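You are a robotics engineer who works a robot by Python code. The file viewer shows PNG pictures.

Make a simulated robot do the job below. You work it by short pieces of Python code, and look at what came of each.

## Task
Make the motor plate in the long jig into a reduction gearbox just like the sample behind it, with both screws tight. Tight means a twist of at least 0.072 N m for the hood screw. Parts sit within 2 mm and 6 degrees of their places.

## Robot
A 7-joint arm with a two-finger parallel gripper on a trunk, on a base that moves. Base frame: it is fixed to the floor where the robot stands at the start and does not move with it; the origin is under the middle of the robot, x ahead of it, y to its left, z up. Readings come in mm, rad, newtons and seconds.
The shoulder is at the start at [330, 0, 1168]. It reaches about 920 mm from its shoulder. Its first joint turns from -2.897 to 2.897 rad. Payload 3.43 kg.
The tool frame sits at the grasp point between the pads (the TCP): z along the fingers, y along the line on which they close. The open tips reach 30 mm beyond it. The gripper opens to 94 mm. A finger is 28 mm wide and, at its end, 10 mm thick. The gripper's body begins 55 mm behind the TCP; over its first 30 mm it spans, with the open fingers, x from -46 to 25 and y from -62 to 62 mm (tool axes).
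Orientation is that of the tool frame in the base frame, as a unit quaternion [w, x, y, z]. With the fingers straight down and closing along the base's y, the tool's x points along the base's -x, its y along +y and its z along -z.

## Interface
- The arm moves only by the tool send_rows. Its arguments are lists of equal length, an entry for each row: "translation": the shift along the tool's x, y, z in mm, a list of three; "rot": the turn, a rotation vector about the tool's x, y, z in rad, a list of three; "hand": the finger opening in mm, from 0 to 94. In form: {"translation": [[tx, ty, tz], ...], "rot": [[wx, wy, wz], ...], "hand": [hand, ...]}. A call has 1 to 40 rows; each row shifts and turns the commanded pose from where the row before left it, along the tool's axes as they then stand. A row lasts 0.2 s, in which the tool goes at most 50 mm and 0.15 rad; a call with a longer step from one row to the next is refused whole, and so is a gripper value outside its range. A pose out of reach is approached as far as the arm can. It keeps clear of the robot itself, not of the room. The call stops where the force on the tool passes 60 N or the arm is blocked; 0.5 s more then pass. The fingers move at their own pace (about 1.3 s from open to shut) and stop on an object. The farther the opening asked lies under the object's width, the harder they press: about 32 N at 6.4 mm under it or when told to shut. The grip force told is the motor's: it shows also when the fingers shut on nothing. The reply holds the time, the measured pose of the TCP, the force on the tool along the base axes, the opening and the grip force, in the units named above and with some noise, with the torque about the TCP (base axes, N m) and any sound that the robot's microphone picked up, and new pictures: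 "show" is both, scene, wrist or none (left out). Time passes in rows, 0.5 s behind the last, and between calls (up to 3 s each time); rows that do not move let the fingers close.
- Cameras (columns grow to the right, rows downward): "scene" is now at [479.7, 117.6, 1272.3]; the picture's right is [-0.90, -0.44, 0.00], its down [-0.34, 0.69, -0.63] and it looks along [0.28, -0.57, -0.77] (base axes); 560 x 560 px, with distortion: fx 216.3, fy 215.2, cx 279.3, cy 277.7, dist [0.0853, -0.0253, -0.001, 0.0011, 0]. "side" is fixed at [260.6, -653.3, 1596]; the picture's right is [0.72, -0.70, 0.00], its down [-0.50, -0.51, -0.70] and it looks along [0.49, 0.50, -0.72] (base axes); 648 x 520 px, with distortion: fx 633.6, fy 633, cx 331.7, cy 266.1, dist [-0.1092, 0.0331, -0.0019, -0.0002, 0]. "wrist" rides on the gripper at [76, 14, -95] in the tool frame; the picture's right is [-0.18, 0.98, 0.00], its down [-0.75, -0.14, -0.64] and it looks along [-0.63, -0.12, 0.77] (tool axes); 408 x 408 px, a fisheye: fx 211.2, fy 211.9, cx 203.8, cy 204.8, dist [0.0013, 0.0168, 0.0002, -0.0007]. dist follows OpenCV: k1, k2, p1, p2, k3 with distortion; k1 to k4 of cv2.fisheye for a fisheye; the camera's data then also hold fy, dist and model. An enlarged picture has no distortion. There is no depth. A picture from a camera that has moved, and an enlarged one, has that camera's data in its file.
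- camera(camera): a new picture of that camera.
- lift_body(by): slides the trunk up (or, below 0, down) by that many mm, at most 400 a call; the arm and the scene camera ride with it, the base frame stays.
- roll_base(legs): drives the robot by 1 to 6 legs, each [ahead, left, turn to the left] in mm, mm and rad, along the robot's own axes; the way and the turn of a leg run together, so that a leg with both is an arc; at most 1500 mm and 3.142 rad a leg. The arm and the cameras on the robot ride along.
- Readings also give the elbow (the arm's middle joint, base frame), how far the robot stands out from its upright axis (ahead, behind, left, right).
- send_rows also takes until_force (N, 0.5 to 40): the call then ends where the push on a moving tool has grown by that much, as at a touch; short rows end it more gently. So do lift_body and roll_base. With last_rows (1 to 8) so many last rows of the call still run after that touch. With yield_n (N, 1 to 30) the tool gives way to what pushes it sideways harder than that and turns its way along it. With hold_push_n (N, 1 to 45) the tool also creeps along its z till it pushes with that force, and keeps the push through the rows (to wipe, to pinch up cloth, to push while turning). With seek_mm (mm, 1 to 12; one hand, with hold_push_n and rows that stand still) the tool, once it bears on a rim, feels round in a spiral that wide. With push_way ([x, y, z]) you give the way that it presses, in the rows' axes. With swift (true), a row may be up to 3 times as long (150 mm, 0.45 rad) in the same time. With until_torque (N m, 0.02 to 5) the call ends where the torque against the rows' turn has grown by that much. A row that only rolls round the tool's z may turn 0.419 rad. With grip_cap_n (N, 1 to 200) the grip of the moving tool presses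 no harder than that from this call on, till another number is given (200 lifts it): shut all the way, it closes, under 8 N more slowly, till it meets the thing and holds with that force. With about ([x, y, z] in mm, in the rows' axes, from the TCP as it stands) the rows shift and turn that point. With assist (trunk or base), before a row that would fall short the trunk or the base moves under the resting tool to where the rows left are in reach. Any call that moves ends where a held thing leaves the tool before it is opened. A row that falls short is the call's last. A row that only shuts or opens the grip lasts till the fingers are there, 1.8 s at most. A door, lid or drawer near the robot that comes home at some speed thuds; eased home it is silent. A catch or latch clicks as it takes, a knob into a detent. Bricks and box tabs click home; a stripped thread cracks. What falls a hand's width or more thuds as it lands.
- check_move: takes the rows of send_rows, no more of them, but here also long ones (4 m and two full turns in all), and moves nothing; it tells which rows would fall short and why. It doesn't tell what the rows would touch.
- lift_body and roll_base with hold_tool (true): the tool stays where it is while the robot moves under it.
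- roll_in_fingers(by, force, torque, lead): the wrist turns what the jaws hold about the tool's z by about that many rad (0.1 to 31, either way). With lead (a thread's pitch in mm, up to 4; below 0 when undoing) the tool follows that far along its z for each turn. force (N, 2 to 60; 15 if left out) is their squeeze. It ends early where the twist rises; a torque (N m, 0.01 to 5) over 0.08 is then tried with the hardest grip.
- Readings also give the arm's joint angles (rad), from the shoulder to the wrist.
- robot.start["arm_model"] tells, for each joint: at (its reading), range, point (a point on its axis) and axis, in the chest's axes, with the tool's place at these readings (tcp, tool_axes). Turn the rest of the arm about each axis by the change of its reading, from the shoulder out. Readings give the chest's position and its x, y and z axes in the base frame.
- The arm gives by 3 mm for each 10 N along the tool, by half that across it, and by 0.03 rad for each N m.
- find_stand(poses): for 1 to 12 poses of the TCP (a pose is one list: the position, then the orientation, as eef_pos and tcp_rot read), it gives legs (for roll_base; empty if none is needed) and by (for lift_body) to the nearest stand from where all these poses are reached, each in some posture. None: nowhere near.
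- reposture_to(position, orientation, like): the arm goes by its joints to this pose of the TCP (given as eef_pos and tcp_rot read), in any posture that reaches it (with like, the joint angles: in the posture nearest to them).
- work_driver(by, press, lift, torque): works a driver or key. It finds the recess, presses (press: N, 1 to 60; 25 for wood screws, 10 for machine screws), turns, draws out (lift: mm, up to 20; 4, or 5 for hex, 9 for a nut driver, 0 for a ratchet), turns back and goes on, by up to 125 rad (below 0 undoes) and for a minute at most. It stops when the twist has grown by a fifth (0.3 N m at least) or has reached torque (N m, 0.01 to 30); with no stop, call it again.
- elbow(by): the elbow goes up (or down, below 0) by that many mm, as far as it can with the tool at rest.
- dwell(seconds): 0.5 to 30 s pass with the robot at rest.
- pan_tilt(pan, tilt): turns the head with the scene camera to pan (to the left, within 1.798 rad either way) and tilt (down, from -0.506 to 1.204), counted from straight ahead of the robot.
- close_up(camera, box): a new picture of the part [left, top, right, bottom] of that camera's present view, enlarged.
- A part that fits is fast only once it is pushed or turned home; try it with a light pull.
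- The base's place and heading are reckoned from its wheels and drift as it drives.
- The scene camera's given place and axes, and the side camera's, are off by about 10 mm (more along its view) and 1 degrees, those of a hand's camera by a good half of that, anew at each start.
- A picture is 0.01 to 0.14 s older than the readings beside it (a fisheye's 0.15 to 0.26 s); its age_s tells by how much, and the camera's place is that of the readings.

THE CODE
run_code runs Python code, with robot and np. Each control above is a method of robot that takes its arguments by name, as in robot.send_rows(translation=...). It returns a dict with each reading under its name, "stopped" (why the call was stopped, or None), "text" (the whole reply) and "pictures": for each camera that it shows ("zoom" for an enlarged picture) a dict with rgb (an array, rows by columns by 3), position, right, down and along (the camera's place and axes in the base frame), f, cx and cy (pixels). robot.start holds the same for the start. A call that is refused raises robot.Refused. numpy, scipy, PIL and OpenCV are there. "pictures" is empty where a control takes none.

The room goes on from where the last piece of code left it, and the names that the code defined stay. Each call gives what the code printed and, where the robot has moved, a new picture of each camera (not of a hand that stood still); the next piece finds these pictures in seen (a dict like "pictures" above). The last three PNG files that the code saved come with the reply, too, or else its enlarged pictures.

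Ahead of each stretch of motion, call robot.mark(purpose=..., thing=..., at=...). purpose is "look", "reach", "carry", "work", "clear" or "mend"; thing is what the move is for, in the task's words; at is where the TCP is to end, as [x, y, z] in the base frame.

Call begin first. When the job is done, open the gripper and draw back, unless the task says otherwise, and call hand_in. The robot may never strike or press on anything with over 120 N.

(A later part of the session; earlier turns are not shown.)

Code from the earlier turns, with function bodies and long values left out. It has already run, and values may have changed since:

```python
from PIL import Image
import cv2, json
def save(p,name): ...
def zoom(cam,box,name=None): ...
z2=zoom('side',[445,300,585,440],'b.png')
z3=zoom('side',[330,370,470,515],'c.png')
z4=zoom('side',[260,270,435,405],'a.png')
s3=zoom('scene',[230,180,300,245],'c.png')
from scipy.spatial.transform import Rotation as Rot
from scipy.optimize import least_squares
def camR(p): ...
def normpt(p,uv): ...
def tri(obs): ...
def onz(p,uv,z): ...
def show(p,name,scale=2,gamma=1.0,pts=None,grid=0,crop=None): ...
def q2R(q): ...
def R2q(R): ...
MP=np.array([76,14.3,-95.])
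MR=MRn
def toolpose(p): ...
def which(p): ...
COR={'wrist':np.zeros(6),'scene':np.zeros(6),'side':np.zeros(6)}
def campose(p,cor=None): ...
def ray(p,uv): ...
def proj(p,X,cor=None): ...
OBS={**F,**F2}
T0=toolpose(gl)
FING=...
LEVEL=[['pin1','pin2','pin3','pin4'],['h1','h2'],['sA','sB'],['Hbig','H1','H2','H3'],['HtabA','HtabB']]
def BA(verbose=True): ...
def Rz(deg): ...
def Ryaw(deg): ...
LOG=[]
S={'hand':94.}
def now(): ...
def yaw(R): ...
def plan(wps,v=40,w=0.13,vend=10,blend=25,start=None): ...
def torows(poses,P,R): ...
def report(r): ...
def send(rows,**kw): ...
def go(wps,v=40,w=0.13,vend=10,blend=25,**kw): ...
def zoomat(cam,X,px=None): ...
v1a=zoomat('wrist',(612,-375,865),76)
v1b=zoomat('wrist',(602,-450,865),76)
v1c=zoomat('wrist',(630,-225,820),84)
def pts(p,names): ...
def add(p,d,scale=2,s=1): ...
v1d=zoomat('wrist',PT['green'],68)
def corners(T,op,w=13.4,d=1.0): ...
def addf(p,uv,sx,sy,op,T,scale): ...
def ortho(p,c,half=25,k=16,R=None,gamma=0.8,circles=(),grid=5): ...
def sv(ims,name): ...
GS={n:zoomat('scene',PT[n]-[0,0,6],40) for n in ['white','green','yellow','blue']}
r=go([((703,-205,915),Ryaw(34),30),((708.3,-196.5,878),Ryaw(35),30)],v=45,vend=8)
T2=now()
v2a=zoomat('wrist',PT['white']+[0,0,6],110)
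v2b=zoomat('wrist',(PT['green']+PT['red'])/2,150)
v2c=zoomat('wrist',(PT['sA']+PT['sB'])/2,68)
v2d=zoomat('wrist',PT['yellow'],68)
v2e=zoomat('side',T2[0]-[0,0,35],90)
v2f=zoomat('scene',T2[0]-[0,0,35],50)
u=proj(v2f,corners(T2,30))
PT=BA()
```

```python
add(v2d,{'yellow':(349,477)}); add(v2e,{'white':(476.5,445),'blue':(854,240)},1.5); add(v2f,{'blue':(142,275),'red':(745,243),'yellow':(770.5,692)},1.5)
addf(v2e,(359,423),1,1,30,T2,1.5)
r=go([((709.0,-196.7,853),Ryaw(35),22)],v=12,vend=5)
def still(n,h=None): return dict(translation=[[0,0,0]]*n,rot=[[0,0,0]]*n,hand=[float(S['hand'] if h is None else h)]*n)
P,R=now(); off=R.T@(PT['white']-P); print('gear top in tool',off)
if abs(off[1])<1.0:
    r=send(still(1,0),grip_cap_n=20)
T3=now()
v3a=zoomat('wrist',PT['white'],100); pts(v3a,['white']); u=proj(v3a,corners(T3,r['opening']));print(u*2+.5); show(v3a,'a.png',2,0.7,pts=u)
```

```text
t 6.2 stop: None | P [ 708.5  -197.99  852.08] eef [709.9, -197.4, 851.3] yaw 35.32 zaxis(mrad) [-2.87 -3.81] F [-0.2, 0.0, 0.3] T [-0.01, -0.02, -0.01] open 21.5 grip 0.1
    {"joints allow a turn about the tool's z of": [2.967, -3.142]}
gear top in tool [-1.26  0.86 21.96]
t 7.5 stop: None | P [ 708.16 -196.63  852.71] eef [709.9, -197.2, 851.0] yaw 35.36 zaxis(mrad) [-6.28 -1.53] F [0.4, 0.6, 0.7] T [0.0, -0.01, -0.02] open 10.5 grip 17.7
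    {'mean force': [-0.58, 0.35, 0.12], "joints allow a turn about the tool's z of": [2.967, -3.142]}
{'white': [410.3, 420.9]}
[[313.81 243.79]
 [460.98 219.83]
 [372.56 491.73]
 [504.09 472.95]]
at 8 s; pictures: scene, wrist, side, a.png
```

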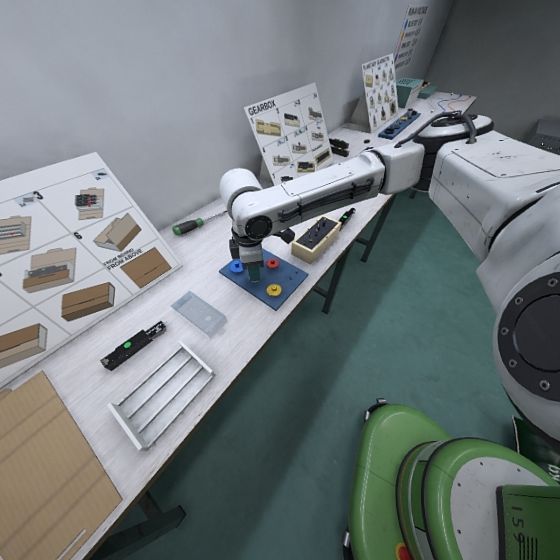

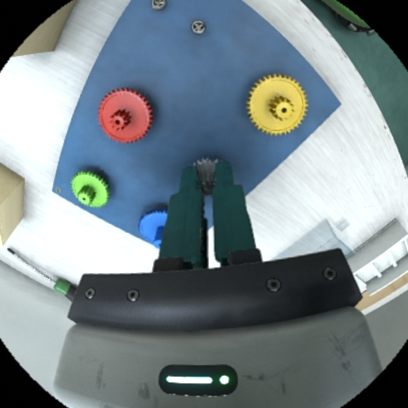

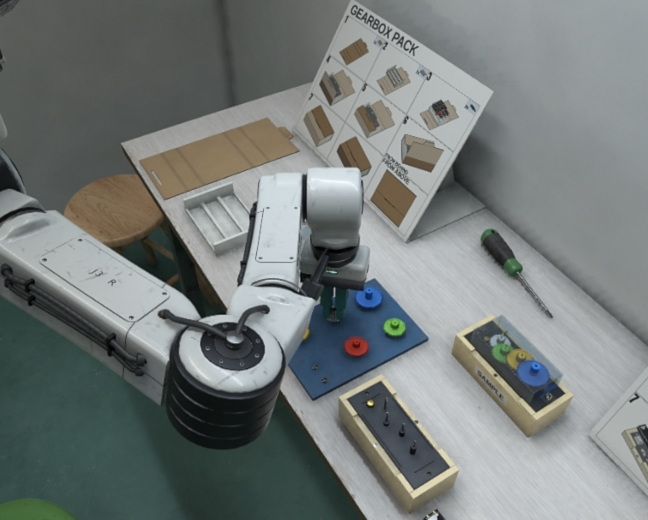

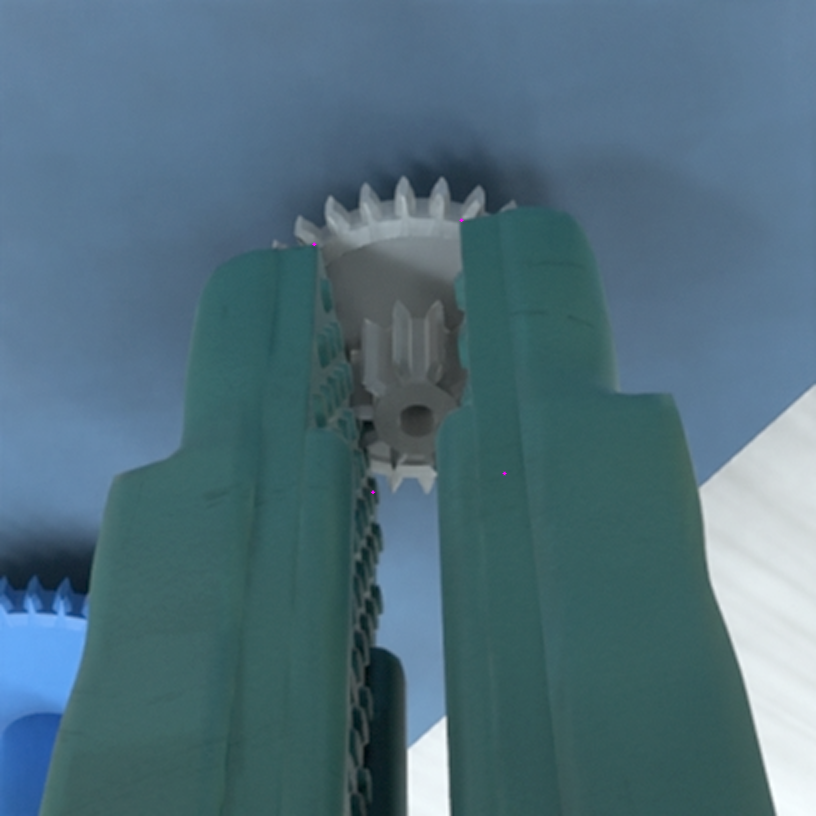

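```python
from scipy.ndimage import map_coordinates, gaussian_filter
from scipy.optimize import minimize
def findcircle(p,X,r,search=2.0,sign=1,R=None,dr=0.25,arc=None):
    """dark-inside circle (sign=1) near X in its level plane; returns centre (3D), radius, score"""
    k=20; half=r+search+1.5; R=np.eye(3) if R is None else R
    im=ortho(p,X,half,k,R,1.0,grid=0).astype(float).sum(2)/3; n=im.shape[0]; im=gaussian_filter(np.log(im+10),1.5)
    th=np.linspace(0,2*np.pi,72,endpoint=False) if arc is None else np.radians(np.linspace(*arc,60)); c,s=np.cos(th),np.sin(th)
    def sc(x,y,rr):
        a=map_coordinates(im,[n/2-(y+(rr+dr)*s)*k,n/2+(x+(rr+dr)*c)*k],order=1); b=map_coordinates(im,[n/2-(y+(rr-dr)*s)*k,n/2+(x+(rr-dr)*c)*k],order=1)
        d=sign*(a-b); return np.mean(np.sign(d)*np.sqrt(np.abs(d)))
    g=np.arange(-search,search+.01,0.15); best=max((sc(x,y,r),x,y) for x in g for y in g)
    o=minimize(lambda v:-sc(*v),[best[1],best[2],r],method='Nelder-Mead',options=dict(initial_simplex=np.array([best[1],best[2],r])+np.r_[np.zeros((1,3)),np.eye(3)*0.1]))
    return np.array(X)+R@[o.x[0],o.x[1],0],o.x[2],-o.fun
LM={'white':(1.7,1),'green':(1.7,1),'yellow':(1.7,1),'blue':(1.7,1),'red':(1.7,1),'sA':(3.3,-1),'sB':(3.3,-1)}
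def look(cam,names,store=True,fn=None):
    ims=[];out=[]
    for n in names:
        p=zoomat(cam,PT[n],{'wrist':60,'scene':45,'side':70}[cam]); X,rr,sc=findcircle(p,PT[n],LM[n][0],sign=LM[n][1])
        print(cam,n,'d',(X-PT[n])[:2],'r %.2f sc %.2f'%(rr,sc)); out.append((n,p,proj(p,X)))
        ims.append(ortho(p,X,6,20,circles=[rr],grid=0))
    if fn: sv(ims,fn)
    return out
o3=look('wrist',['red','yellow','green','sA','sB'],fn='a.png')
X,rr,sc=findcircle(v3a,PT['white'],1.7); print(X-PT['white'],rr,sc)
for rr_,P,R in LOG: print(np.array(rr_['eef_pos'])-P, Rot.from_matrix(q2R(rr_['tcp_rot'])@R.T).as_rotvec()*1000, rr_['joint angles'],rr_['chest position'])
am=robot.start['arm_model']
def fk(r):
    R=np.eye(3);t=np.zeros(3)
    for q,q0,pt,ax in zip(r['joint angles'],am['at'],am['point'],am['axis']):
        Ri=Rot.from_rotvec(np.array(ax)/np.linalg.norm(ax)*(q-q0)).as_matrix(); ti=np.array(pt)-Ri@pt
        t=R@ti+t;R=R@Ri
    C=np.array(r['chest axes']).T
    return np.array(r['chest position'])+C@(R@am['tcp']+t),C@R@np.array(am['tool_axes']).T
for rr_,P,R in LOG: a,b=fk(rr_); print('fk',a,a-P,b[:2,2]*1000,R[:2,2]*1000)
```

```text
wrist red d [-0.68  0.72] r 1.63 sc 1.19
wrist yellow d [-0.68  0.36] r 1.64 sc 1.13
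wrist green d [-0.97  0.61] r 1.61 sc 1.14
wrist sA d [0.41 1.02] r 3.30 sc 0.29
wrist sB d [-1.55 -0.99] r 3.30 sc 0.31
[-0.32  0.44  0.  ] 1.5319548890364618 0.6141162275844783
[ 0.88  0.92 -0.87] [-1.6   0.47 -3.58] [1.838, 1.627, -1.602, 2.145, 1.602, -1.518, 0.173] [329.2, -0.3, 1168.0]
[-0.1   0.84 -1.06] [ 0.56 -0.29 -2.38] [1.454, 1.487, -1.794, 2.239, 1.36, -1.445, 0.202] [330.3, 1.0, 1168.4]
[ 1.4   0.59 -0.78] [-0.61 -2.18 -2.73] [1.443, 1.452, -1.845, 2.213, 1.309, -1.431, 0.19] [330.3, 1.0, 1168.4]
[ 1.74 -0.57 -1.71] [ 2.21 -1.86 -3.36] [1.443, 1.45, -1.843, 2.211, 1.312, -1.433, 0.187] [330.3, 1.0, 1168.4]
fk [ 610.74 -366.19  965.33] [-0.58 -0.87 -0.14] [-4.04 -0.22] [-5.51  1.18]
fk [ 709.46 -196.21  877.11] [ 0.35  1.23 -0.75] [ 6.65 -0.63] [ 7.94 -0.07]
fk [ 709.5  -195.38  852.48] [0.99 2.61 0.41] [-3.47 -3.65] [-2.87 -3.81]
fk [ 709.52 -195.37  852.37] [ 1.36  1.25 -0.35] [-5.44 -1.35] [-6.28 -1.53]
at 8 s; pictures: a.png
```

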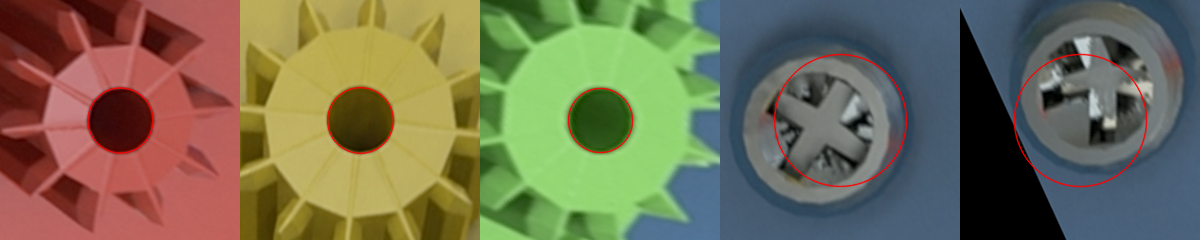

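```python
VIEW={}   # per wrist view: correction of the tool pose (mm, mrad; base axes)
VPRI={}
def vkey(p): return tuple(np.round(p['position'],1))
def tkey(T): return tuple(np.round(T[0]+T[1]@MP,1))
def fixT(T,view=None):
    d=(view or VIEW).get(tkey(T),np.zeros(6)); return T[0]+d[:3],cv2.Rodrigues(d[3:]/1000)[0]@T[1]
def campose(p,cor=None,view=None):
    w=which(p); c=(cor or COR)[w]
    if '_R' not in p: p['_R']=camR(p)
    R=p['_R']; o=np.array(p['position'])
    if w=='wrist':
        d=((cor or {}).get('view') or VIEW).get(vkey(p))
        if d is not None:
            P=o-R@MR.T@MP; dR=cv2.Rodrigues(d[3:]/1000)[0]; o=P+d[:3]+dR@(o-P); R=dR@R
    return o+R@c[:3], R@cv2.Rodrigues(c[3:]/1000)[0]
def rawnow():
    return toolpose(robot.camera(camera='wrist')['pictures']['wrist'])
def now(): return fixT(rawnow())
def prior(r,T):
    e=np.array(r['eef_pos'])-[0.8,0.2,-1.0]; f=fk(r)[0]-[0.3,0.7,-0.3]
    return np.r_[0.4*(e-T[0])+0.2*(f-T[0]),0,0,0]
for rr_,P,R in [(robot.start,*T0)]+LOG: VPRI[tkey((P,R))]=prior(rr_,(P,R)); VIEW[tkey((P,R))]=VPRI[tkey((P,R))].copy()
def report(r):
    T=rawnow(); LOG.append((r,*T)); S['r']=r; VPRI[tkey(T)]=prior(r,T); VIEW[tkey(T)]=VPRI[tkey(T)].copy(); P,R=fixT(T)
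    print('t',r['time'],'stop:',r['stopped'],'| P',P,'fk',fk(r)[0],'yaw %.2f'%yaw(R),'tilt',R[:2,2]*1000,'F',r['wrist_force'],'T',r['ft_torque'],'open',r['opening'],'grip',r['finger_force'])
    known={'stopped','text','time','eef_pos','tcp_rot','wrist_force','ft_torque','opening','finger_force','joint angles','elbow','trunk travel left (down, up)','robot x, y, heading','stands out','chest position','chest axes','head pan, tilt','pictures',"joints allow a turn about the tool's z of"}
    ex={k:v for k,v in r.items() if k not in known}
    if ex: print('   ',ex)
    return r
def BA(verbose=False):
    names=list(OBS); cams=['wrist','scene','side']
    vs=sorted({vkey(o[0]) for n in names for o in OBS[n] if which(o[0])=='wrist'}|{tkey(f[5]) for f in FING}); nv=len(vs); b=21+6*nv
    x0=np.concatenate([COR[c] for c in cams]+[np.zeros(3)]+[VIEW[v] for v in vs]+[PT[n] if n in PT else tri([(o[0],o[1]) for o in OBS[n]])[0] for n in names])
    def res(x,rep=False):
        cor={c:x[6*i:6*i+6] for i,c in enumerate(cams)}; g=x[18:21]; X=x[b:].reshape(-1,3); out=[]
        cor['view']={v:x[21+6*i:27+6*i] for i,v in enumerate(vs)}; cache={}
        out+=list(cor['wrist']/[4,4,5,7,7,7])+list(cor['scene']/[7,7,10,12,12,12])+list(cor['side']/[7,7,10,12,12,12])+list(g/[0.5,0.7,0.3])
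        for v in vs: out+=list((cor['view'][v]-VPRI[v])/[.5,.5,.5,1.5,1.5,1.5])
        def e(p,uv,P,s=1):
            k=tuple(p['position'])
            if k not in cache: cache[k]=campose(p,cor)
            o,R=cache[k]; c=(P-o)@R; d=c[2]/p['f']; mm=(c[:2]/d+[p['cx'],p['cy']]-uv)*d
            return mm,mm/(s*np.hypot(0.08 if which(p)=='wrist' else 0.15,0.7*d))
        for n,P in zip(names,X):
            ee=[e(o[0],o[1],P,*o[2:]) for o in OBS[n]]
            for a,c in ee: out+=list(c)
            if rep and (verbose is True or n in verbose): print(n,P,' '.join(which(o[0])[:2]+str(np.round(a,1)) for o,(a,c) in zip(OBS[n],ee)))
        for p,uv,sx,sy,op,T in FING:
            P,R=fixT(T,cor['view']); a,c=e(p,uv,P+R@[sx*(14+g[0]),sy*(op/2+g[1]),30+g[2]]); out+=list(c)
        for L in LEVEL:
            z=np.array([X[names.index(n),2] for n in L]); out+=list((z-z.mean())/0.1)
        return np.array(out)
    s=least_squares(res,x0,loss='soft_l1',f_scale=2,max_nfev=12,x_scale='jac')
    for i,c in enumerate(cams): COR[c]=s.x[6*i:6*i+6]
    for i,v in enumerate(vs): VIEW[v]=s.x[21+6*i:27+6*i]
    if verbose: res(s.x,True)
    print(COR,s.x[18:21],'cost',s.cost); print('view-prior',[np.round(VIEW[v]-VPRI[v],1).tolist() for v in vs][-8:])
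    PT.update(dict(zip(names,s.x[b:].reshape(-1,3))))
def addo(o):
    for n,p,uv in o: OBS.setdefault(n,[]).append((p,uv,1))
addo(o3[:3])
import time; t=time.time(); BA(['pin1','pin2','pin3','pin4','h1','h2','pinion','white','green','yellow','blue','red','sA','sB']); print(time.time()-t)
def intool(p,uv,axis=2,val=22.):
    P,R=fixT(toolpose(p)); o,d=ray(p,uv); o=R.T@(o-P); d=R.T@d; return o+d*(val-o[axis])/d[axis]
P,R=now(); print(P,R.T@(PT['white']-P))
X,rr,sc=findcircle(v3a,PT['white'],1.65); G=R.T@(X-P); print('held',G)
```

```text
pin1 [ 623.09 -382.14  879.83] si[0.1 0.3] sc[ 0.5 -0.2] wr[0.2 0.2] wr[0.1 0.1]
pin2 [ 608.35 -398.61  879.87] si[-0.1  0.4] sc[ 0.2 -0.2] wr[-0.2 -0.1] wr[0.1 0.1]
pin3 [ 611.03 -423.4   879.89] si[-0.1  0.3] sc[-0.1  0.5] wr[0.1 0. ] wr[-0.1  0.1]
pin4 [ 602.27 -450.19  879.87] si[-0.3  0.1] sc[0.1 0.3] wr[ 0.2 -0.2] wr[-0.1  0.2]
h1 [ 624.33 -347.99  851.36] si[ 0.1 -0.1] sc[0.2 0.1] wr[0.1 0.1] wr[-0.  0.]
h2 [ 594.92 -484.86  851.39] si[ 0.1 -0.2] sc[-0.1  0.3] wr[-0.2 -0.1] wr[-0.  -0.1]
pinion [ 614.26 -364.48  856.62] si[0.5 0.1] sc[-0.  -0.2] wr[-0.1  0.2] wr[ 0.1 -0.1]
white [ 708.19 -196.37  830.6 ] si[ 0.  -0.2] sc[ 0.  -0.1] wr[ 0.1 -0. ] si[0.1 0.1]
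green [ 757.63 -280.49  830.5 ] si[-0.  -0.1] sc[-0.1 -0.4] wr[-0.2  0. ] wr[-0.  -0.3] wr[0.1 0.1] wr[-0.  0.]
yellow [ 642.09 -181.81  829.97] si[0.4 0.1] sc[ 0.1 -0.2] wr[0.  0.2] wr[0. 0.] sc[0.1 0.2] wr[ 0. -0.]
blue [ 772.85 -209.96  836.54] si[ 0.2 -0.2] sc[-0.2  0.1] si[-0. -0.] sc[0.2 0. ]
red [ 688.38 -265.53  830.41] si[ 0.3 -0.2] sc[-0.6 -0. ] wr[ 0.2 -0.2] wr[-0.1  0. ] sc[0.3 0.1] wr[ 0. -0.]
sA [ 621.24 -244.87  811.71] si[ 0.2 -0. ] sc[-0.1  0.2] wr[-0.1  0. ] wr[ 0. -0.]
sB [ 615.3  -272.22  811.68] si[ 0.1 -0.1] sc[ 0. -0.] wr[0.  0.1] wr[ 0. -0.]
{'wrist': array([-2.87, -4.34,  0.12,  2.13, -4.41, -8.22]), 'scene': array([-4.69, -5.37,  2.16,  1.72,  6.29,  3.04]), 'side': array([ 0.29,  1.17,  0.42, -7.46, -1.06, -5.88])} [-0.57  0.86 -0.01] cost 39.985008135469585
view-prior [[0.1, 0.1, -0.2, 0.4, -0.1, -0.1], [0.2, -0.2, -0.1, -0.0, 0.1, 0.1], [-0.1, 0.1, 0.1, 0.1, 0.4, -0.2], [-0.2, -0.0, 0.3, -0.2, -0.1, 0.2]]
1.9506285190582275
[ 708.55 -196.86  852.69] [-0.13  0.57 22.09]
held [-0.4   0.02 22.09]
at 8 s; pictures: none, as the robot has not moved
```

```python
def phase(p,X,r0,r1,Ns,R=None,ch=None):
    R=np.eye(3) if R is None else R
    th=np.linspace(0,2*np.pi,720,endpoint=False); v=0
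    im=p['rgb'].astype(float)@(np.ones(3)/3 if ch is None else np.array(ch))
    for rr in np.linspace(r0,r1,5):
        u=proj(p,X+np.stack([rr*np.cos(th),rr*np.sin(th),0*th],1)@R.T); v=v+map_coordinates(im,[u[:,1],u[:,0]],order=1)/5
    c={N:np.mean(v*np.exp(1j*N*th)) for N in Ns}; N=max(c,key=lambda n:abs(c[n]))
    return N,round(np.degrees(np.angle(c[N]))/N,2),round(abs(c[N]),1)
print('pinion',phase(v1a,PT['pinion']-[0,0,.3],4.2,5.2,range(8,14)),phase(z3,PT['pinion'],4.2,5.2,range(8,14)))
print('white',phase(v2a,PT['white']-[0,0,10.3],14.2,15.2,range(26,48),ch=[1,0,0]),phase(v2a,PT['white']-[0,0,.3],4.2,5.2,range(8,14)))
print('green',phase(v2b,PT['green']-[0,0,10.3],16.2,17.2,range(26,48),ch=[0,1,0]),phase(o3[2][1],PT['green']-[0,0,.3],5.2,6.2,range(8,14)))
print('yellow',phase(v2d,PT['yellow']-[0,0,10.3],18.2,19.2,range(26,48),ch=[1,0,0]),phase(v2d,PT['yellow']-[0,0,.3],5.2,6.2,range(8,14)))
print('blue',phase(v2e,PT['blue']-[0,0,16.3],20.2,21.2,range(26,48),ch=[0,0,1]))
for a,b in [('pinion','pin1'),('pin1','pin2'),('pin2','pin3'),('pin3','pin4'),('h1','h2'),('HtabA','HtabB')]:
    d=PT[b]-PT[a]; print(a,b,np.hypot(*d[:2]),np.degrees(np.arctan2(d[1],d[0])))
def zonaxis(p,uv,xy):
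    o,d=ray(p,uv); t=np.dot(np.array(xy[:2])-o[:2],d[:2])/np.dot(d[:2],d[:2]); return o+t*d
for p,uv,n in [(v1a,(361,503),'pin1'),(v1a,(184,392),'pin2'),(v1b,(718,523),'pin3'),(v1b,(464,477),'pin4')]:
    print('collar',n,zonaxis(p,np.array(uv)/2-.25,PT[n]))
for n,a,b in [('blue',(397,241),(338,127)),('yellow',(343,204),(292,178)),('green',(284,178),(269,221)),('white',(268,141),(221,243)),('pinion',(213,140),(221,290)),('screw',(196,102),(176,303)),('pin1',(276,119),(218,214))]:
    print('sample',n,*tri([(z2,a),(s3,b)]))
sv([ortho(v1a,PT['pinion'],10,24,circles=[6])],'a.png')
```

```text
pinion (10, np.float64(6.24), np.float64(7.7)) (11, np.float64(-15.82), np.float64(7.3))
white (30, np.float64(5.91), np.float64(16.2)) (10, np.float64(7.89), np.float64(6.4))
green (34, np.float64(-0.73), np.float64(14.3)) (12, np.float64(11.24), np.float64(9.6))
yellow (38, np.float64(0.07), np.float64(28.0)) (12, np.float64(-5.7), np.float64(8.2))
blue (44, np.float64(-0.38), np.float64(5.5))
pinion pin1 19.74403563824967 -63.43003892727788
pin1 pin2 22.099405882926646 -131.830156945965
pin2 pin3 24.937081300352045 -83.83954006204713
pin3 pin4 28.18681848132103 -108.10235035741063
h1 h2 139.99903777209403 -102.12339128598525
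HtabA HtabB 140.00615312136375 169.73514876926103
collar pin1 [ 623.07 -382.22  852.68]
collar pin2 [ 608.25 -398.84  857.48]
collar pin3 [ 610.89 -423.59  863.2 ]
collar pin4 [ 602.16 -450.29  868.1 ]
sample blue [ 802.99 -493.85  888.3 ] [0.09 0.09]
sample yellow [ 811.42 -467.16  876.81] [0.09 0.09]
sample green [ 809.51 -442.5   871.06] [0.05 0.05]
sample white [ 823.45 -425.99  866.44] [0.02 0.02]
sample pinion [ 814.04 -407.69  858.02] [0.17 0.17]
sample screw [ 825.19 -391.1   858.37] [0.28 0.28]
sample pin1 [ 823.98 -426.02  879.89] [0.32 0.32]
at 8 s; pictures: a.png
```

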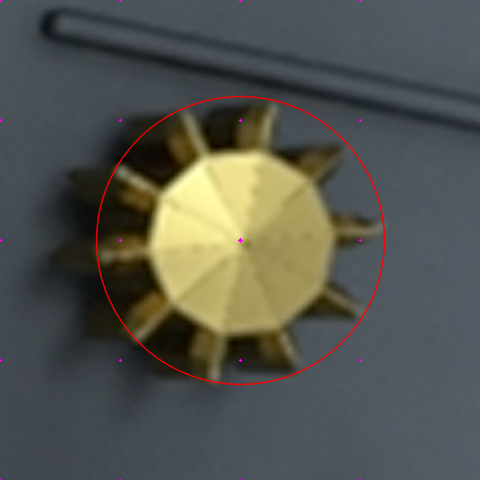

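```python
def meshphase(cA,NA,phA,cB,NB):
    d=np.array(cB)-cA; a=np.degrees(np.arctan2(d[1],d[0])); f=(phA-a)*NA/360
    return (a+180+(0.5-f)*360/NB)%(360/NB)
print(meshphase(PT['pinion'],10,4.5,PT['pin1'],30))
def tcp_for(X,R,G): return np.array(X,float)-R@G
Rw=Ryaw(33.4); tgt=tcp_for([*PT['pin1'][:2],881.4+6+14],Rw,G)
robot.mark(purpose='carry',thing='white gear',at=tcp_for([*PT['pin1'][:2],866.4],Rw,G).round(1).tolist())
P,R=now()
r=go([(P+[0,0,45],None,None),((685,-250,935),Rw,None),(tgt+[3,8,16],Rw,None),(tgt,Rw,None)],v=36,vend=6,blend=20)
LM.update(h1=(2.5,1),h2=(2.5,1))
T4=rawnow()
v4a=zoomat('wrist',PT['pin1']-[5,5,8],130); u=pts(v4a,['pin1','pin2','pin3','pinion','h1']); show(v4a,'a.png',2,0.6,pts=u)
v4b=zoomat('scene',PT['pin1'],40); u=pts(v4b,['pin1','pin2','pin3','pinion','h1']); show(v4b,'b.png',2,0.6,pts=u)
v4c=zoomat('side',PT['pin1'],80); u=pts(v4c,['pin1','pin2','pin3','pinion','h1']); show(v4c,'c.png',2,0.6,pts=u)
```

```text
3.9266147636294875
t 10.5 stop: None | P [ 621.82 -382.18  923.53] fk [ 622.36 -381.57  922.05] yaw 33.09 tilt [ 3.69 -0.32] F [0.4, 0.1, -0.6] T [-0.02, 0.02, -0.01] open 10.5 grip 17.7
{'pin1': [432.6, 519.1], 'pin2': [357.7, 379.4], 'pin3': [156.7, 323.2], 'pinion': [563.9, 430.2], 'h1': [623.0, 504.1]}
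{'pin1': [578.4, 582.9], 'pin2': [766.7, 531.8], 'pin3': [820.0, 393.9], 'pinion': [573.5, 882.1], 'h1': [420.8, 987.8]}
{'pin1': [661.3, 530.2], 'pin2': [687.2, 767.2], 'pin3': [939.6, 945.5], 'pinion': [418.0, 610.8], 'h1': [357.3, 452.0]}
at 10 s; pictures: scene, wrist, side, a.png, b.png, c.png
```

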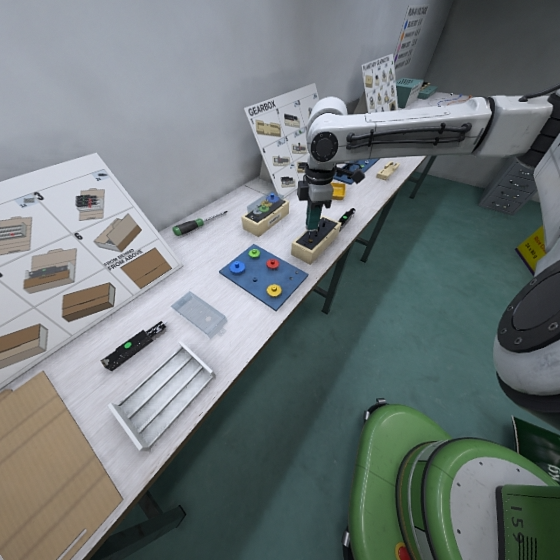

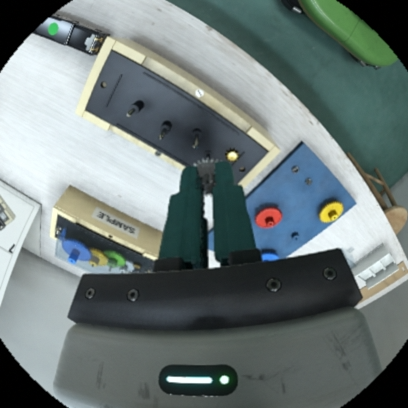

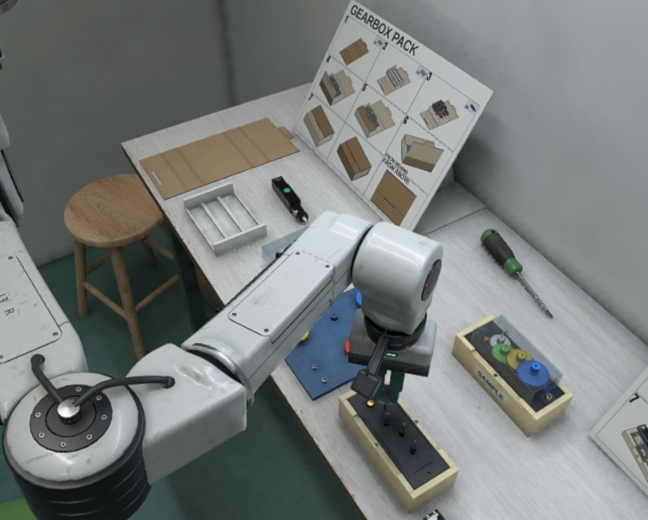

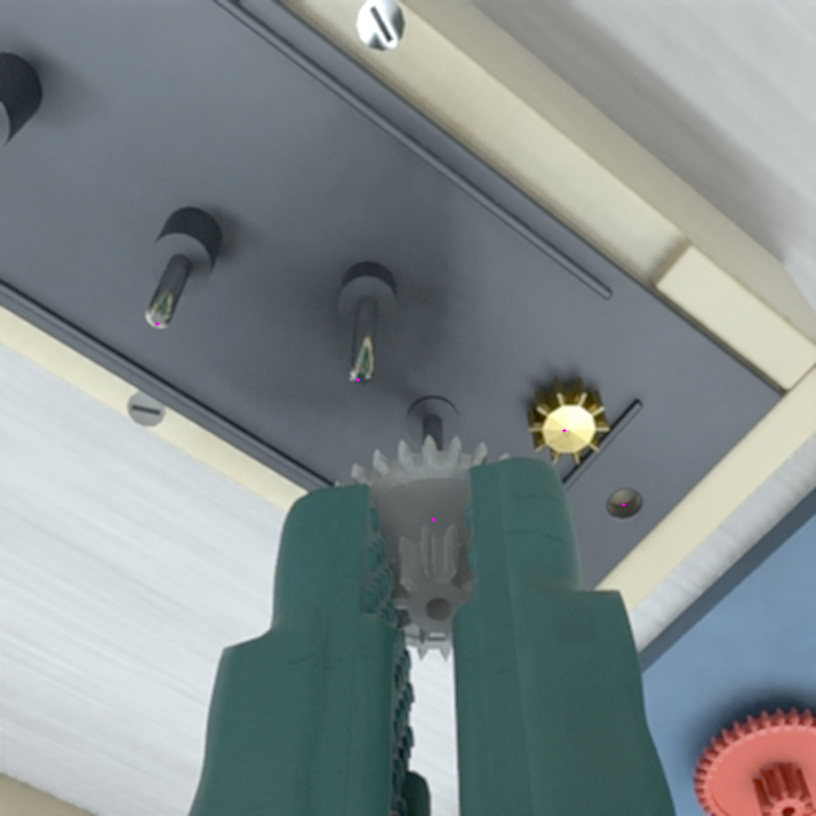

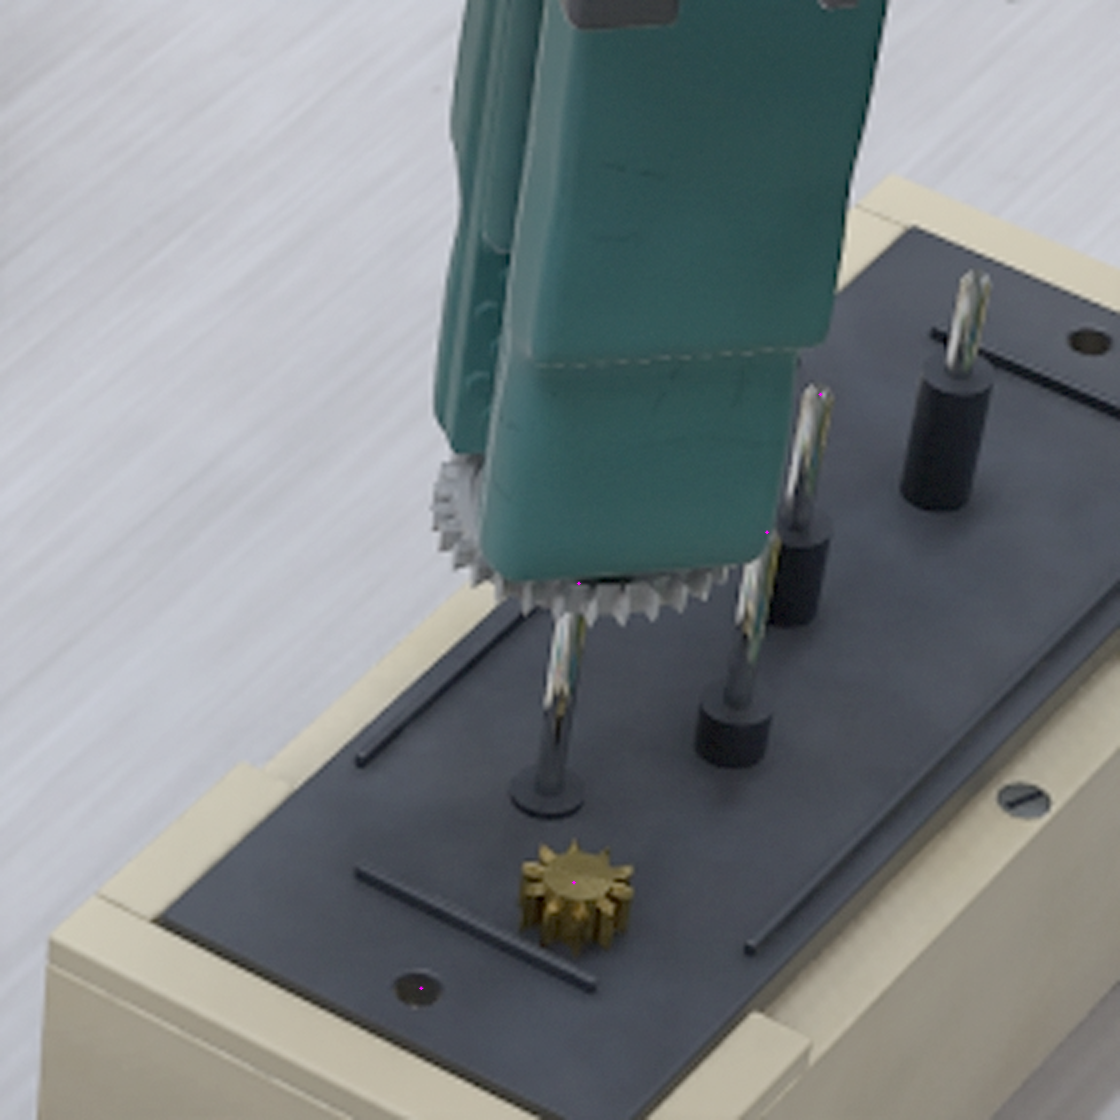

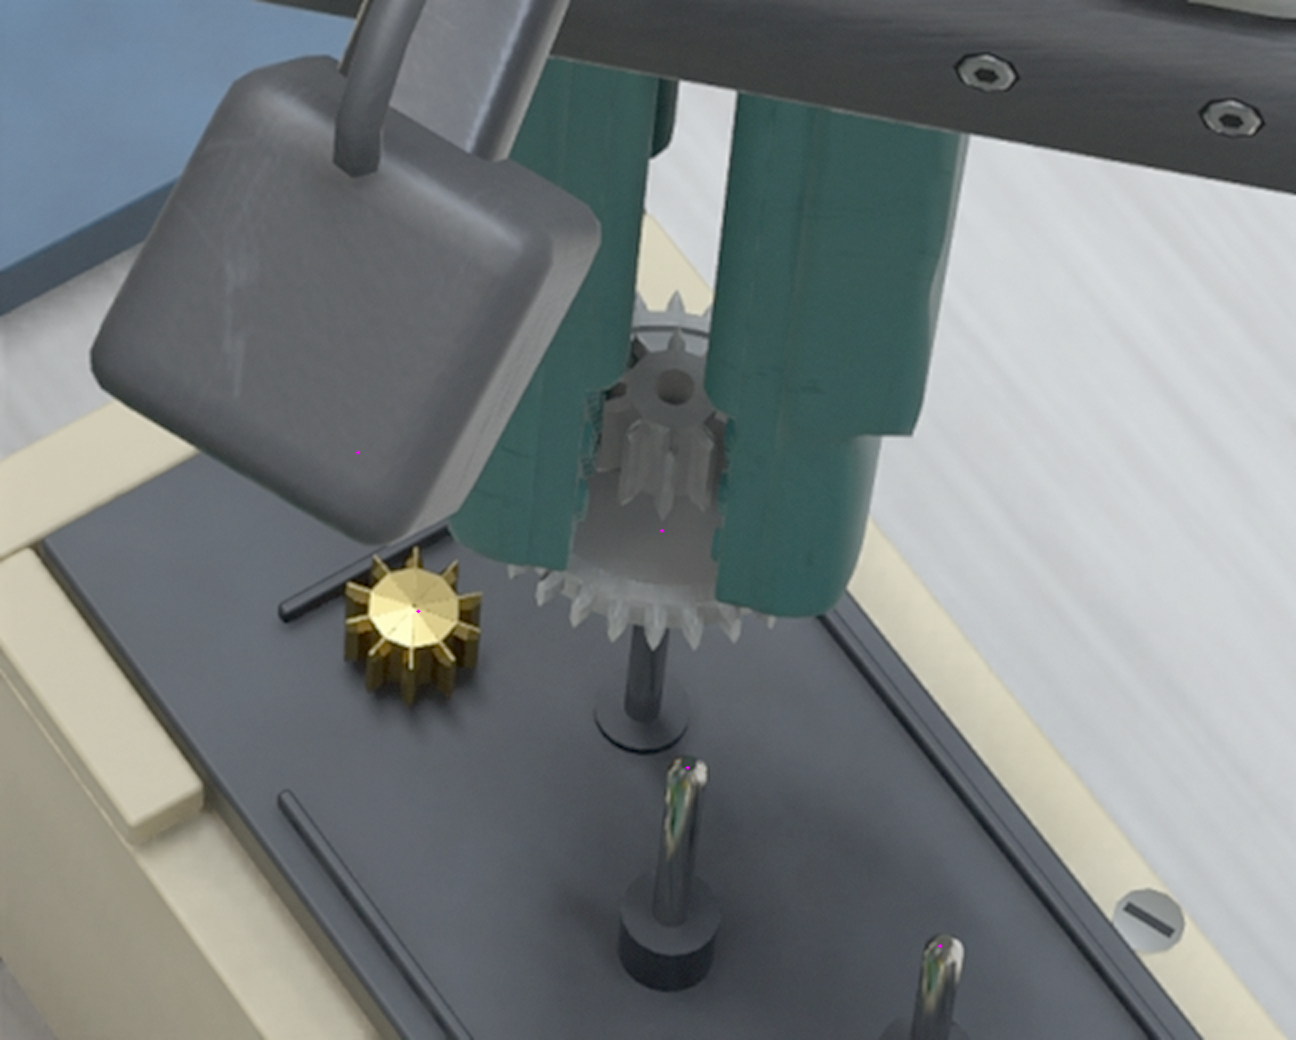

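```python
for n in ['pin1','pin2','pin3','pin4','pinion']:
    OBS[n]=[(o[0],o[1],4) if i<3 else o for i,o in enumerate(OBS[n])]
add(v4c,{'pin2':(687,776),'pin3':(943,955),'pinion':(414,605),'jB':(1149,921)})
add(v4b,{'pin3':(818,400),'pin4':(975,285),'h1':(419,989),'h2':(1089,341),'jA':(1024,799)})
add(v1a,{'jA':(44,48),'jB':(26,648)})
add(v4a,{'pin2':(361,372),'pin3':(158,317),'pinion':(569,431),'jA':(380,25),'jB':(146,409)})
o4=look('wrist',['h1','h2','red','yellow'],fn='a.png'); addo(o4)
o=look('side',['h2','yellow']); addo(o); o=look('scene',['green','blue','red','yellow']); addo(o)
JIG=['pin1','pin2','pin3','pin4','h1','h2','pinion','jA','jB']
BA(JIG)
P,R=now(); Xg=P+R@G
v4d=zoomat('wrist',Xg-[0,0,6],68); X,rr,sc=findcircle(v4d,Xg,1.65); print(R.T@(X-P),rr,sc)
X2,rr,sc=findcircle(v4c,Xg,1.65); print(R.T@(X2-P),rr,sc)
print('gear bottom',P+R@(R.T@(X-P)+[0,0,14]),'pin',PT['pin1'])
print('phase',phase(v4d,X-[0,0,10.3],14.2,15.2,[30]))
sv([ortho(v4d,X-[0,0,10.3],20,14,circles=[13.75,16],gamma=.6),ortho(v4c,X-[0,0,10.3],20,14,circles=[13.75,16],gamma=.6)],'b.png')
c1=np.r_[PT['pin1'][:2],PT['h1'][2]+1]; v4e=zoomat('wrist',c1,60)
sv([ortho(p,c1,7,20,circles=[4],gamma=.4) for p in (v4e,v4c,v4b,v1a)],'c.png')
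```

```text
wrist h1 d [-0.14  0.76] r 2.44 sc 0.53
wrist h2 d [-0.98 -0.59] r 1.81 sc 0.45
wrist red d [ 0.56 -0.65] r 1.52 sc 1.04
wrist yellow d [1.46 0.08] r 1.53 sc 0.91
side h2 d [ 0.59 -0.16] r 2.42 sc 0.28
side yellow d [-1.08  1.33] r 1.72 sc 0.20
scene green d [0.24 0.04] r 1.53 sc 1.05
scene blue d [0.04 0.06] r 1.57 sc 1.00
scene red d [0.06 0.08] r 1.56 sc 1.03
scene yellow d [ 0.06 -0.11] r 1.61 sc 1.05
pin1 [ 623.19 -382.17  879.17] si[0.3 0.7] sc[0.3 0.2] wr[ 0.  -0.2] wr[0. 0.]
pin2 [ 608.16 -398.62  879.18] si[0.  1.1] sc[0.2 0.4] wr[-0.3 -0.8] wr[ 0.1 -0.2] si[ 0.1 -0.1] wr[-0.1  0.1]
pin3 [ 611.03 -423.44  879.14] si[0.1 0.9] sc[-0.3  1. ] wr[-0.  -0.5] wr[-0.  0.] si[-0.  -0.2] sc[ 0.  -0.1] wr[ 0.  -0.1]
pin4 [ 602.16 -450.17  879.17] si[-0.1  0.7] sc[-0.1  0.9] wr[ 0.1 -0.8] wr[-0.   0.1] sc[0.1 0.1]
h1 [ 624.17 -347.63  851.6 ] si[-0.2 -0.2] sc[0.3 0.1] wr[0.5 0.2] wr[0.3 0.1] sc[ 0.2 -0.1] wr[-0.2 -0. ]
h2 [ 594.91 -484.75  851.68] si[ 0.5 -0.2] sc[-0.3  0.1] wr[-0.2  0.1] wr[-0.2  0.3] sc[0.  0.1] wr[ 0.2 -0. ] si[-0.2  0.3]
pinion [ 613.55 -364.44  858.36] si[ 0.2 -0.3] sc[ 0.8 -1.3] wr[0.3 1. ] wr[0.1 0. ] si[0.  0.1] wr[ 0. -0.]
jB [ 641.43 -423.04  846.94] si[-0.  0.] wr[ 0.  -0.2] wr[-0.2  0.4]
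jA [ 577.89 -409.26  847.13] sc[0. 0.] wr[0. 0.] wr[-0. -0.]
{'wrist': array([-3.01, -4.5 ,  0.4 ,  1.39, -3.54, -8.15]), 'scene': array([-5.87, -5.05,  2.19,  2.14,  8.07,  3.45]), 'side': array([-1.18,  1.14,  2.02, -7.71,  0.69, -5.58])} [-0.6   0.77 -0.01] cost 68.08373311518156
view-prior [[-0.1, 0.1, -0.1, -0.2, 0.3, -0.2], [-0.1, -0.1, -0.0, -0.3, 0.3, -1.4], [0.4, 0.0, -0.5, 1.0, -0.4, 7.1], [-0.1, 0.0, 0.2, 0.1, 0.6, -0.9], [-0.2, -0.1, 0.5, -0.2, -0.0, -0.3]]
[-0.39  0.01 22.09] 1.627242059676846 0.6128597689772057
[-0.78  0.22 22.09] 1.6324186454958427 0.5749529150215245
gear bottom [ 622.74 -381.93  886.94] pin [ 623.19 -382.17  879.17]
phase (30, np.float64(0.59), np.float64(0.5))
at 10 s; pictures: a.png, b.png, c.png
```

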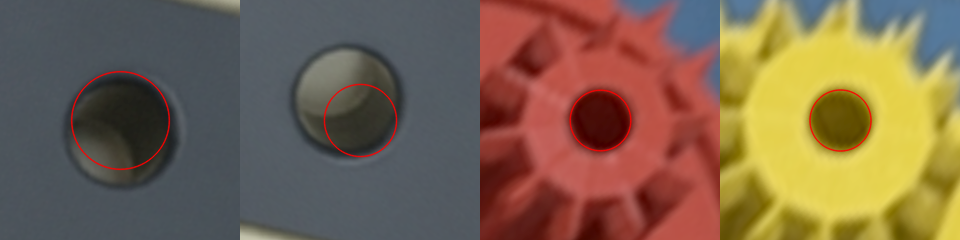

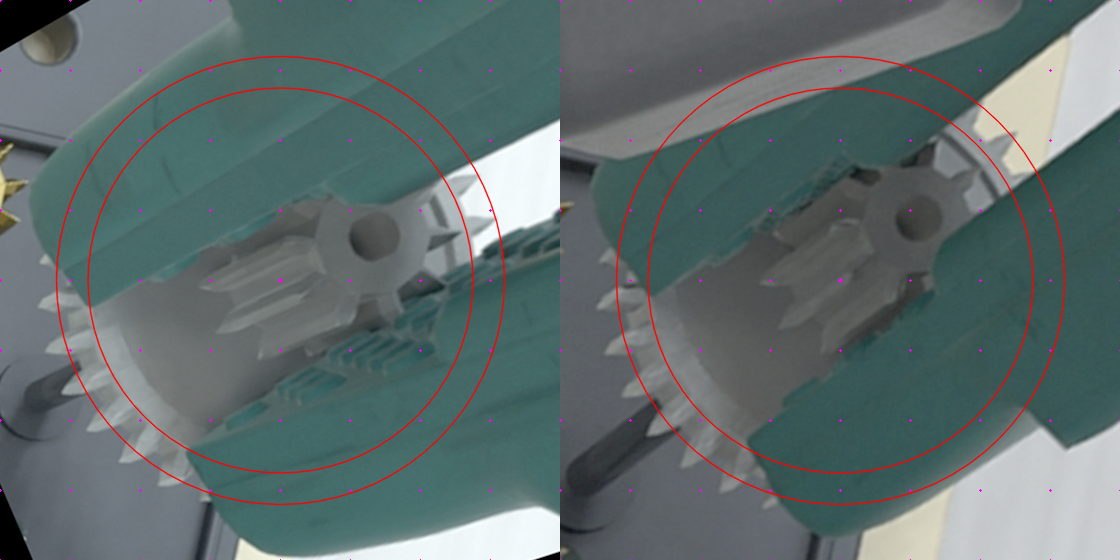

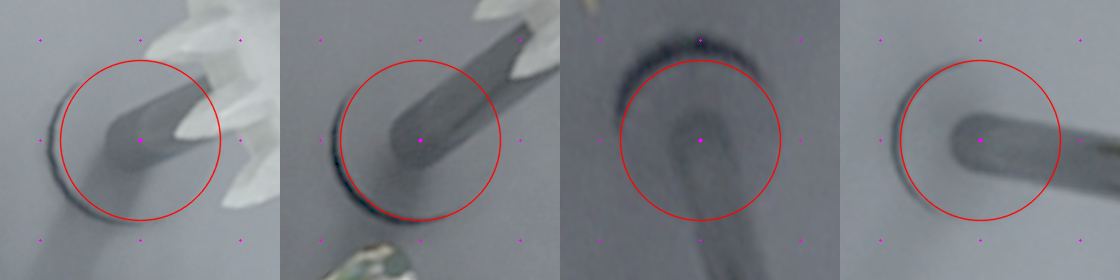

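```python
OBS['h2']=OBS['h2'][:-2]; OBS['h1']=OBS['h1'][:-1]; OBS['yellow'].pop(-2)
for (n,p,uv),d in zip(o4[:2],[(0.2,-0.55),(-0.6,0.95)]):
    OBS[n].append((p,proj(p,onz(p,uv,PT[n][2])+[*d,0]),1))
BA(JIG)
P,R=now(); print('gear bottom',P+R@(G+[0,0,14]),'pin',PT['pin1'],yaw(R))
c1=np.r_[PT['pin1'][:2],PT['h1'][2]+1]
sv([ortho(p,c1,7,20,circles=[4],gamma=.4) for p in (v4e,v4c,v4b,v1a)]+[ortho(p,PT[n],7,20,circles=[2.7],gamma=.5) for n,p,uv in o4[:2]],'c.png')
```

```text
pin1 [ 623.18 -382.22  879.03] si[0.3 0.8] sc[0.2 0.2] wr[-0.  -0.2] wr[0. 0.]
pin2 [ 608.2  -398.65  879.04] si[-0.   1.1] sc[0.1 0.4] wr[-0.4 -0.7] wr[ 0.1 -0.1] si[ 0.1 -0. ] wr[-0.1  0.1]
pin3 [ 611.04 -423.51  879.  ] si[0.1 0.9] sc[-0.3  1. ] wr[-0.1 -0.4] wr[-0.   0.1] si[-0.  -0.1] sc[-0.  -0.2] wr[ 0.1 -0.2]
pin4 [ 602.1  -450.22  879.03] si[-0.1  0.8] sc[-0.1  0.8] wr[ 0.1 -0.8] wr[0.  0.1] sc[0.1 0. ]
h1 [ 624.31 -347.82  851.32] si[ 0.1 -0.1] sc[0.1 0. ] wr[0.3 0.2] wr[0.1 0.1] sc[ 0.1 -0.1] wr[ 0.  -0.1]
h2 [ 594.59 -484.62  851.39] si[0.1 0. ] sc[-0.1  0.3] wr[-0.1 -0.1] wr[-0.1  0. ] sc[0.2 0.3] wr[-0.   0.1]
pinion [ 613.46 -364.45  858.42] si[ 0.2 -0.3] sc[ 0.8 -1.5] wr[0.3 1.1] wr[0.1 0. ] si[0.  0.1] wr[-0. -0.]
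jB [ 641.35 -423.09  846.95] si[-0.  0.] wr[-0.  -0.1] wr[-0.   0.3]
jA [ 577.81 -409.33  846.92] sc[0. 0.] wr[-0.  0.] wr[0. 0.]
{'wrist': array([-2.99, -4.31,  0.3 ,  2.6 , -3.72, -8.05]), 'scene': array([-5.85, -5.58,  2.31,  1.2 ,  8.21,  3.38]), 'side': array([ 0.59,  1.35,  1.74, -7.41, -1.26, -4.79])} [-0.6   0.81 -0.01] cost 45.604645612349564
view-prior [[0.0, 0.1, -0.2, 0.3, -0.1, -0.4], [0.0, -0.2, -0.2, 0.4, 0.3, -1.7], [0.3, 0.0, -0.0, -0.3, -0.4, 7.6], [-0.1, 0.1, 0.1, 0.2, 0.5, -0.8], [-0.2, -0.0, 0.3, -0.1, -0.1, -0.3]]
gear bottom [ 622.58 -381.94  887.41] pin [ 623.18 -382.22  879.03] 33.528620130150514
at 10 s; pictures: c.png
```

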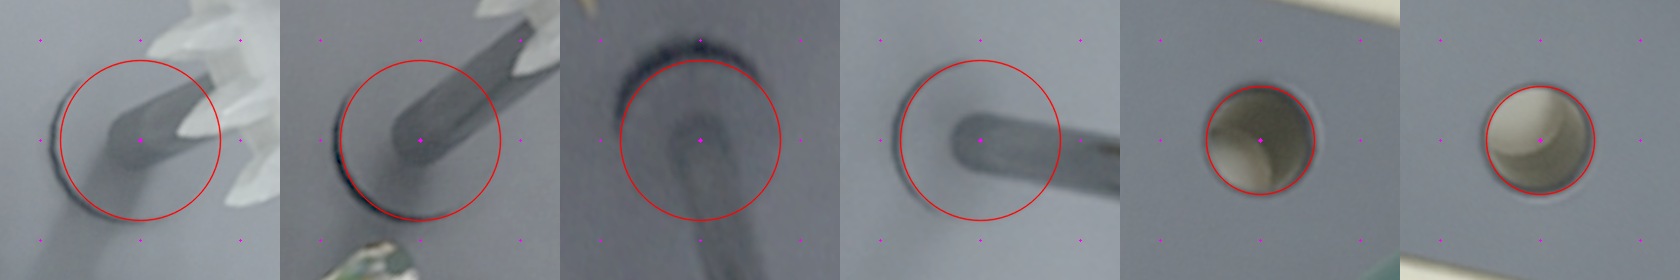

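```python
def rel(steps,hand=None,dyaw=None):
    """rows from base-frame steps, orientation kept (or turned about the vertical by dyaw deg per row)"""
    P,R=now(); poses=[]; a=P.copy(); b=R
    for i,s in enumerate(steps):
        a=a+s
        if dyaw is not None: b=Rz(dyaw[i])@b
        poses.append((a,b,S['hand'] if hand is None else (hand if np.isscalar(hand) else hand[i])))
    return torows(poses,P,R)
P,R=now(); B=P+R@(G+[0,0,14]); d=PT['pin1']-B; dz=B[2]-852.8
steps=[[d[0]-0.1,d[1],-2]]+[[0,0,-(dz-2)/12]]*12
r=send(rel(steps),until_force=4)
P,R=now(); print('gear top',P+R@G)
v=zoomat('wrist',P+R@G-[0,0,6],110); show(v,'a.png',2,0.6)
v=zoomat('scene',P+R@G-[0,0,6],40); show(v,'b.png',1.5,0.6)
```

```text
t 13.4 stop: None | P [ 622.55 -381.96  889.85] fk [ 623.31 -381.05  888.48] yaw 33.22 tilt [1.66 0.96] F [-0.8, 0.1, 0.1] T [0.03, 0.0, 0.04] open 10.5 grip 17.9
gear top [ 622.91 -381.7   867.77]
at 13 s; pictures: scene, wrist, side, a.png, b.png
```

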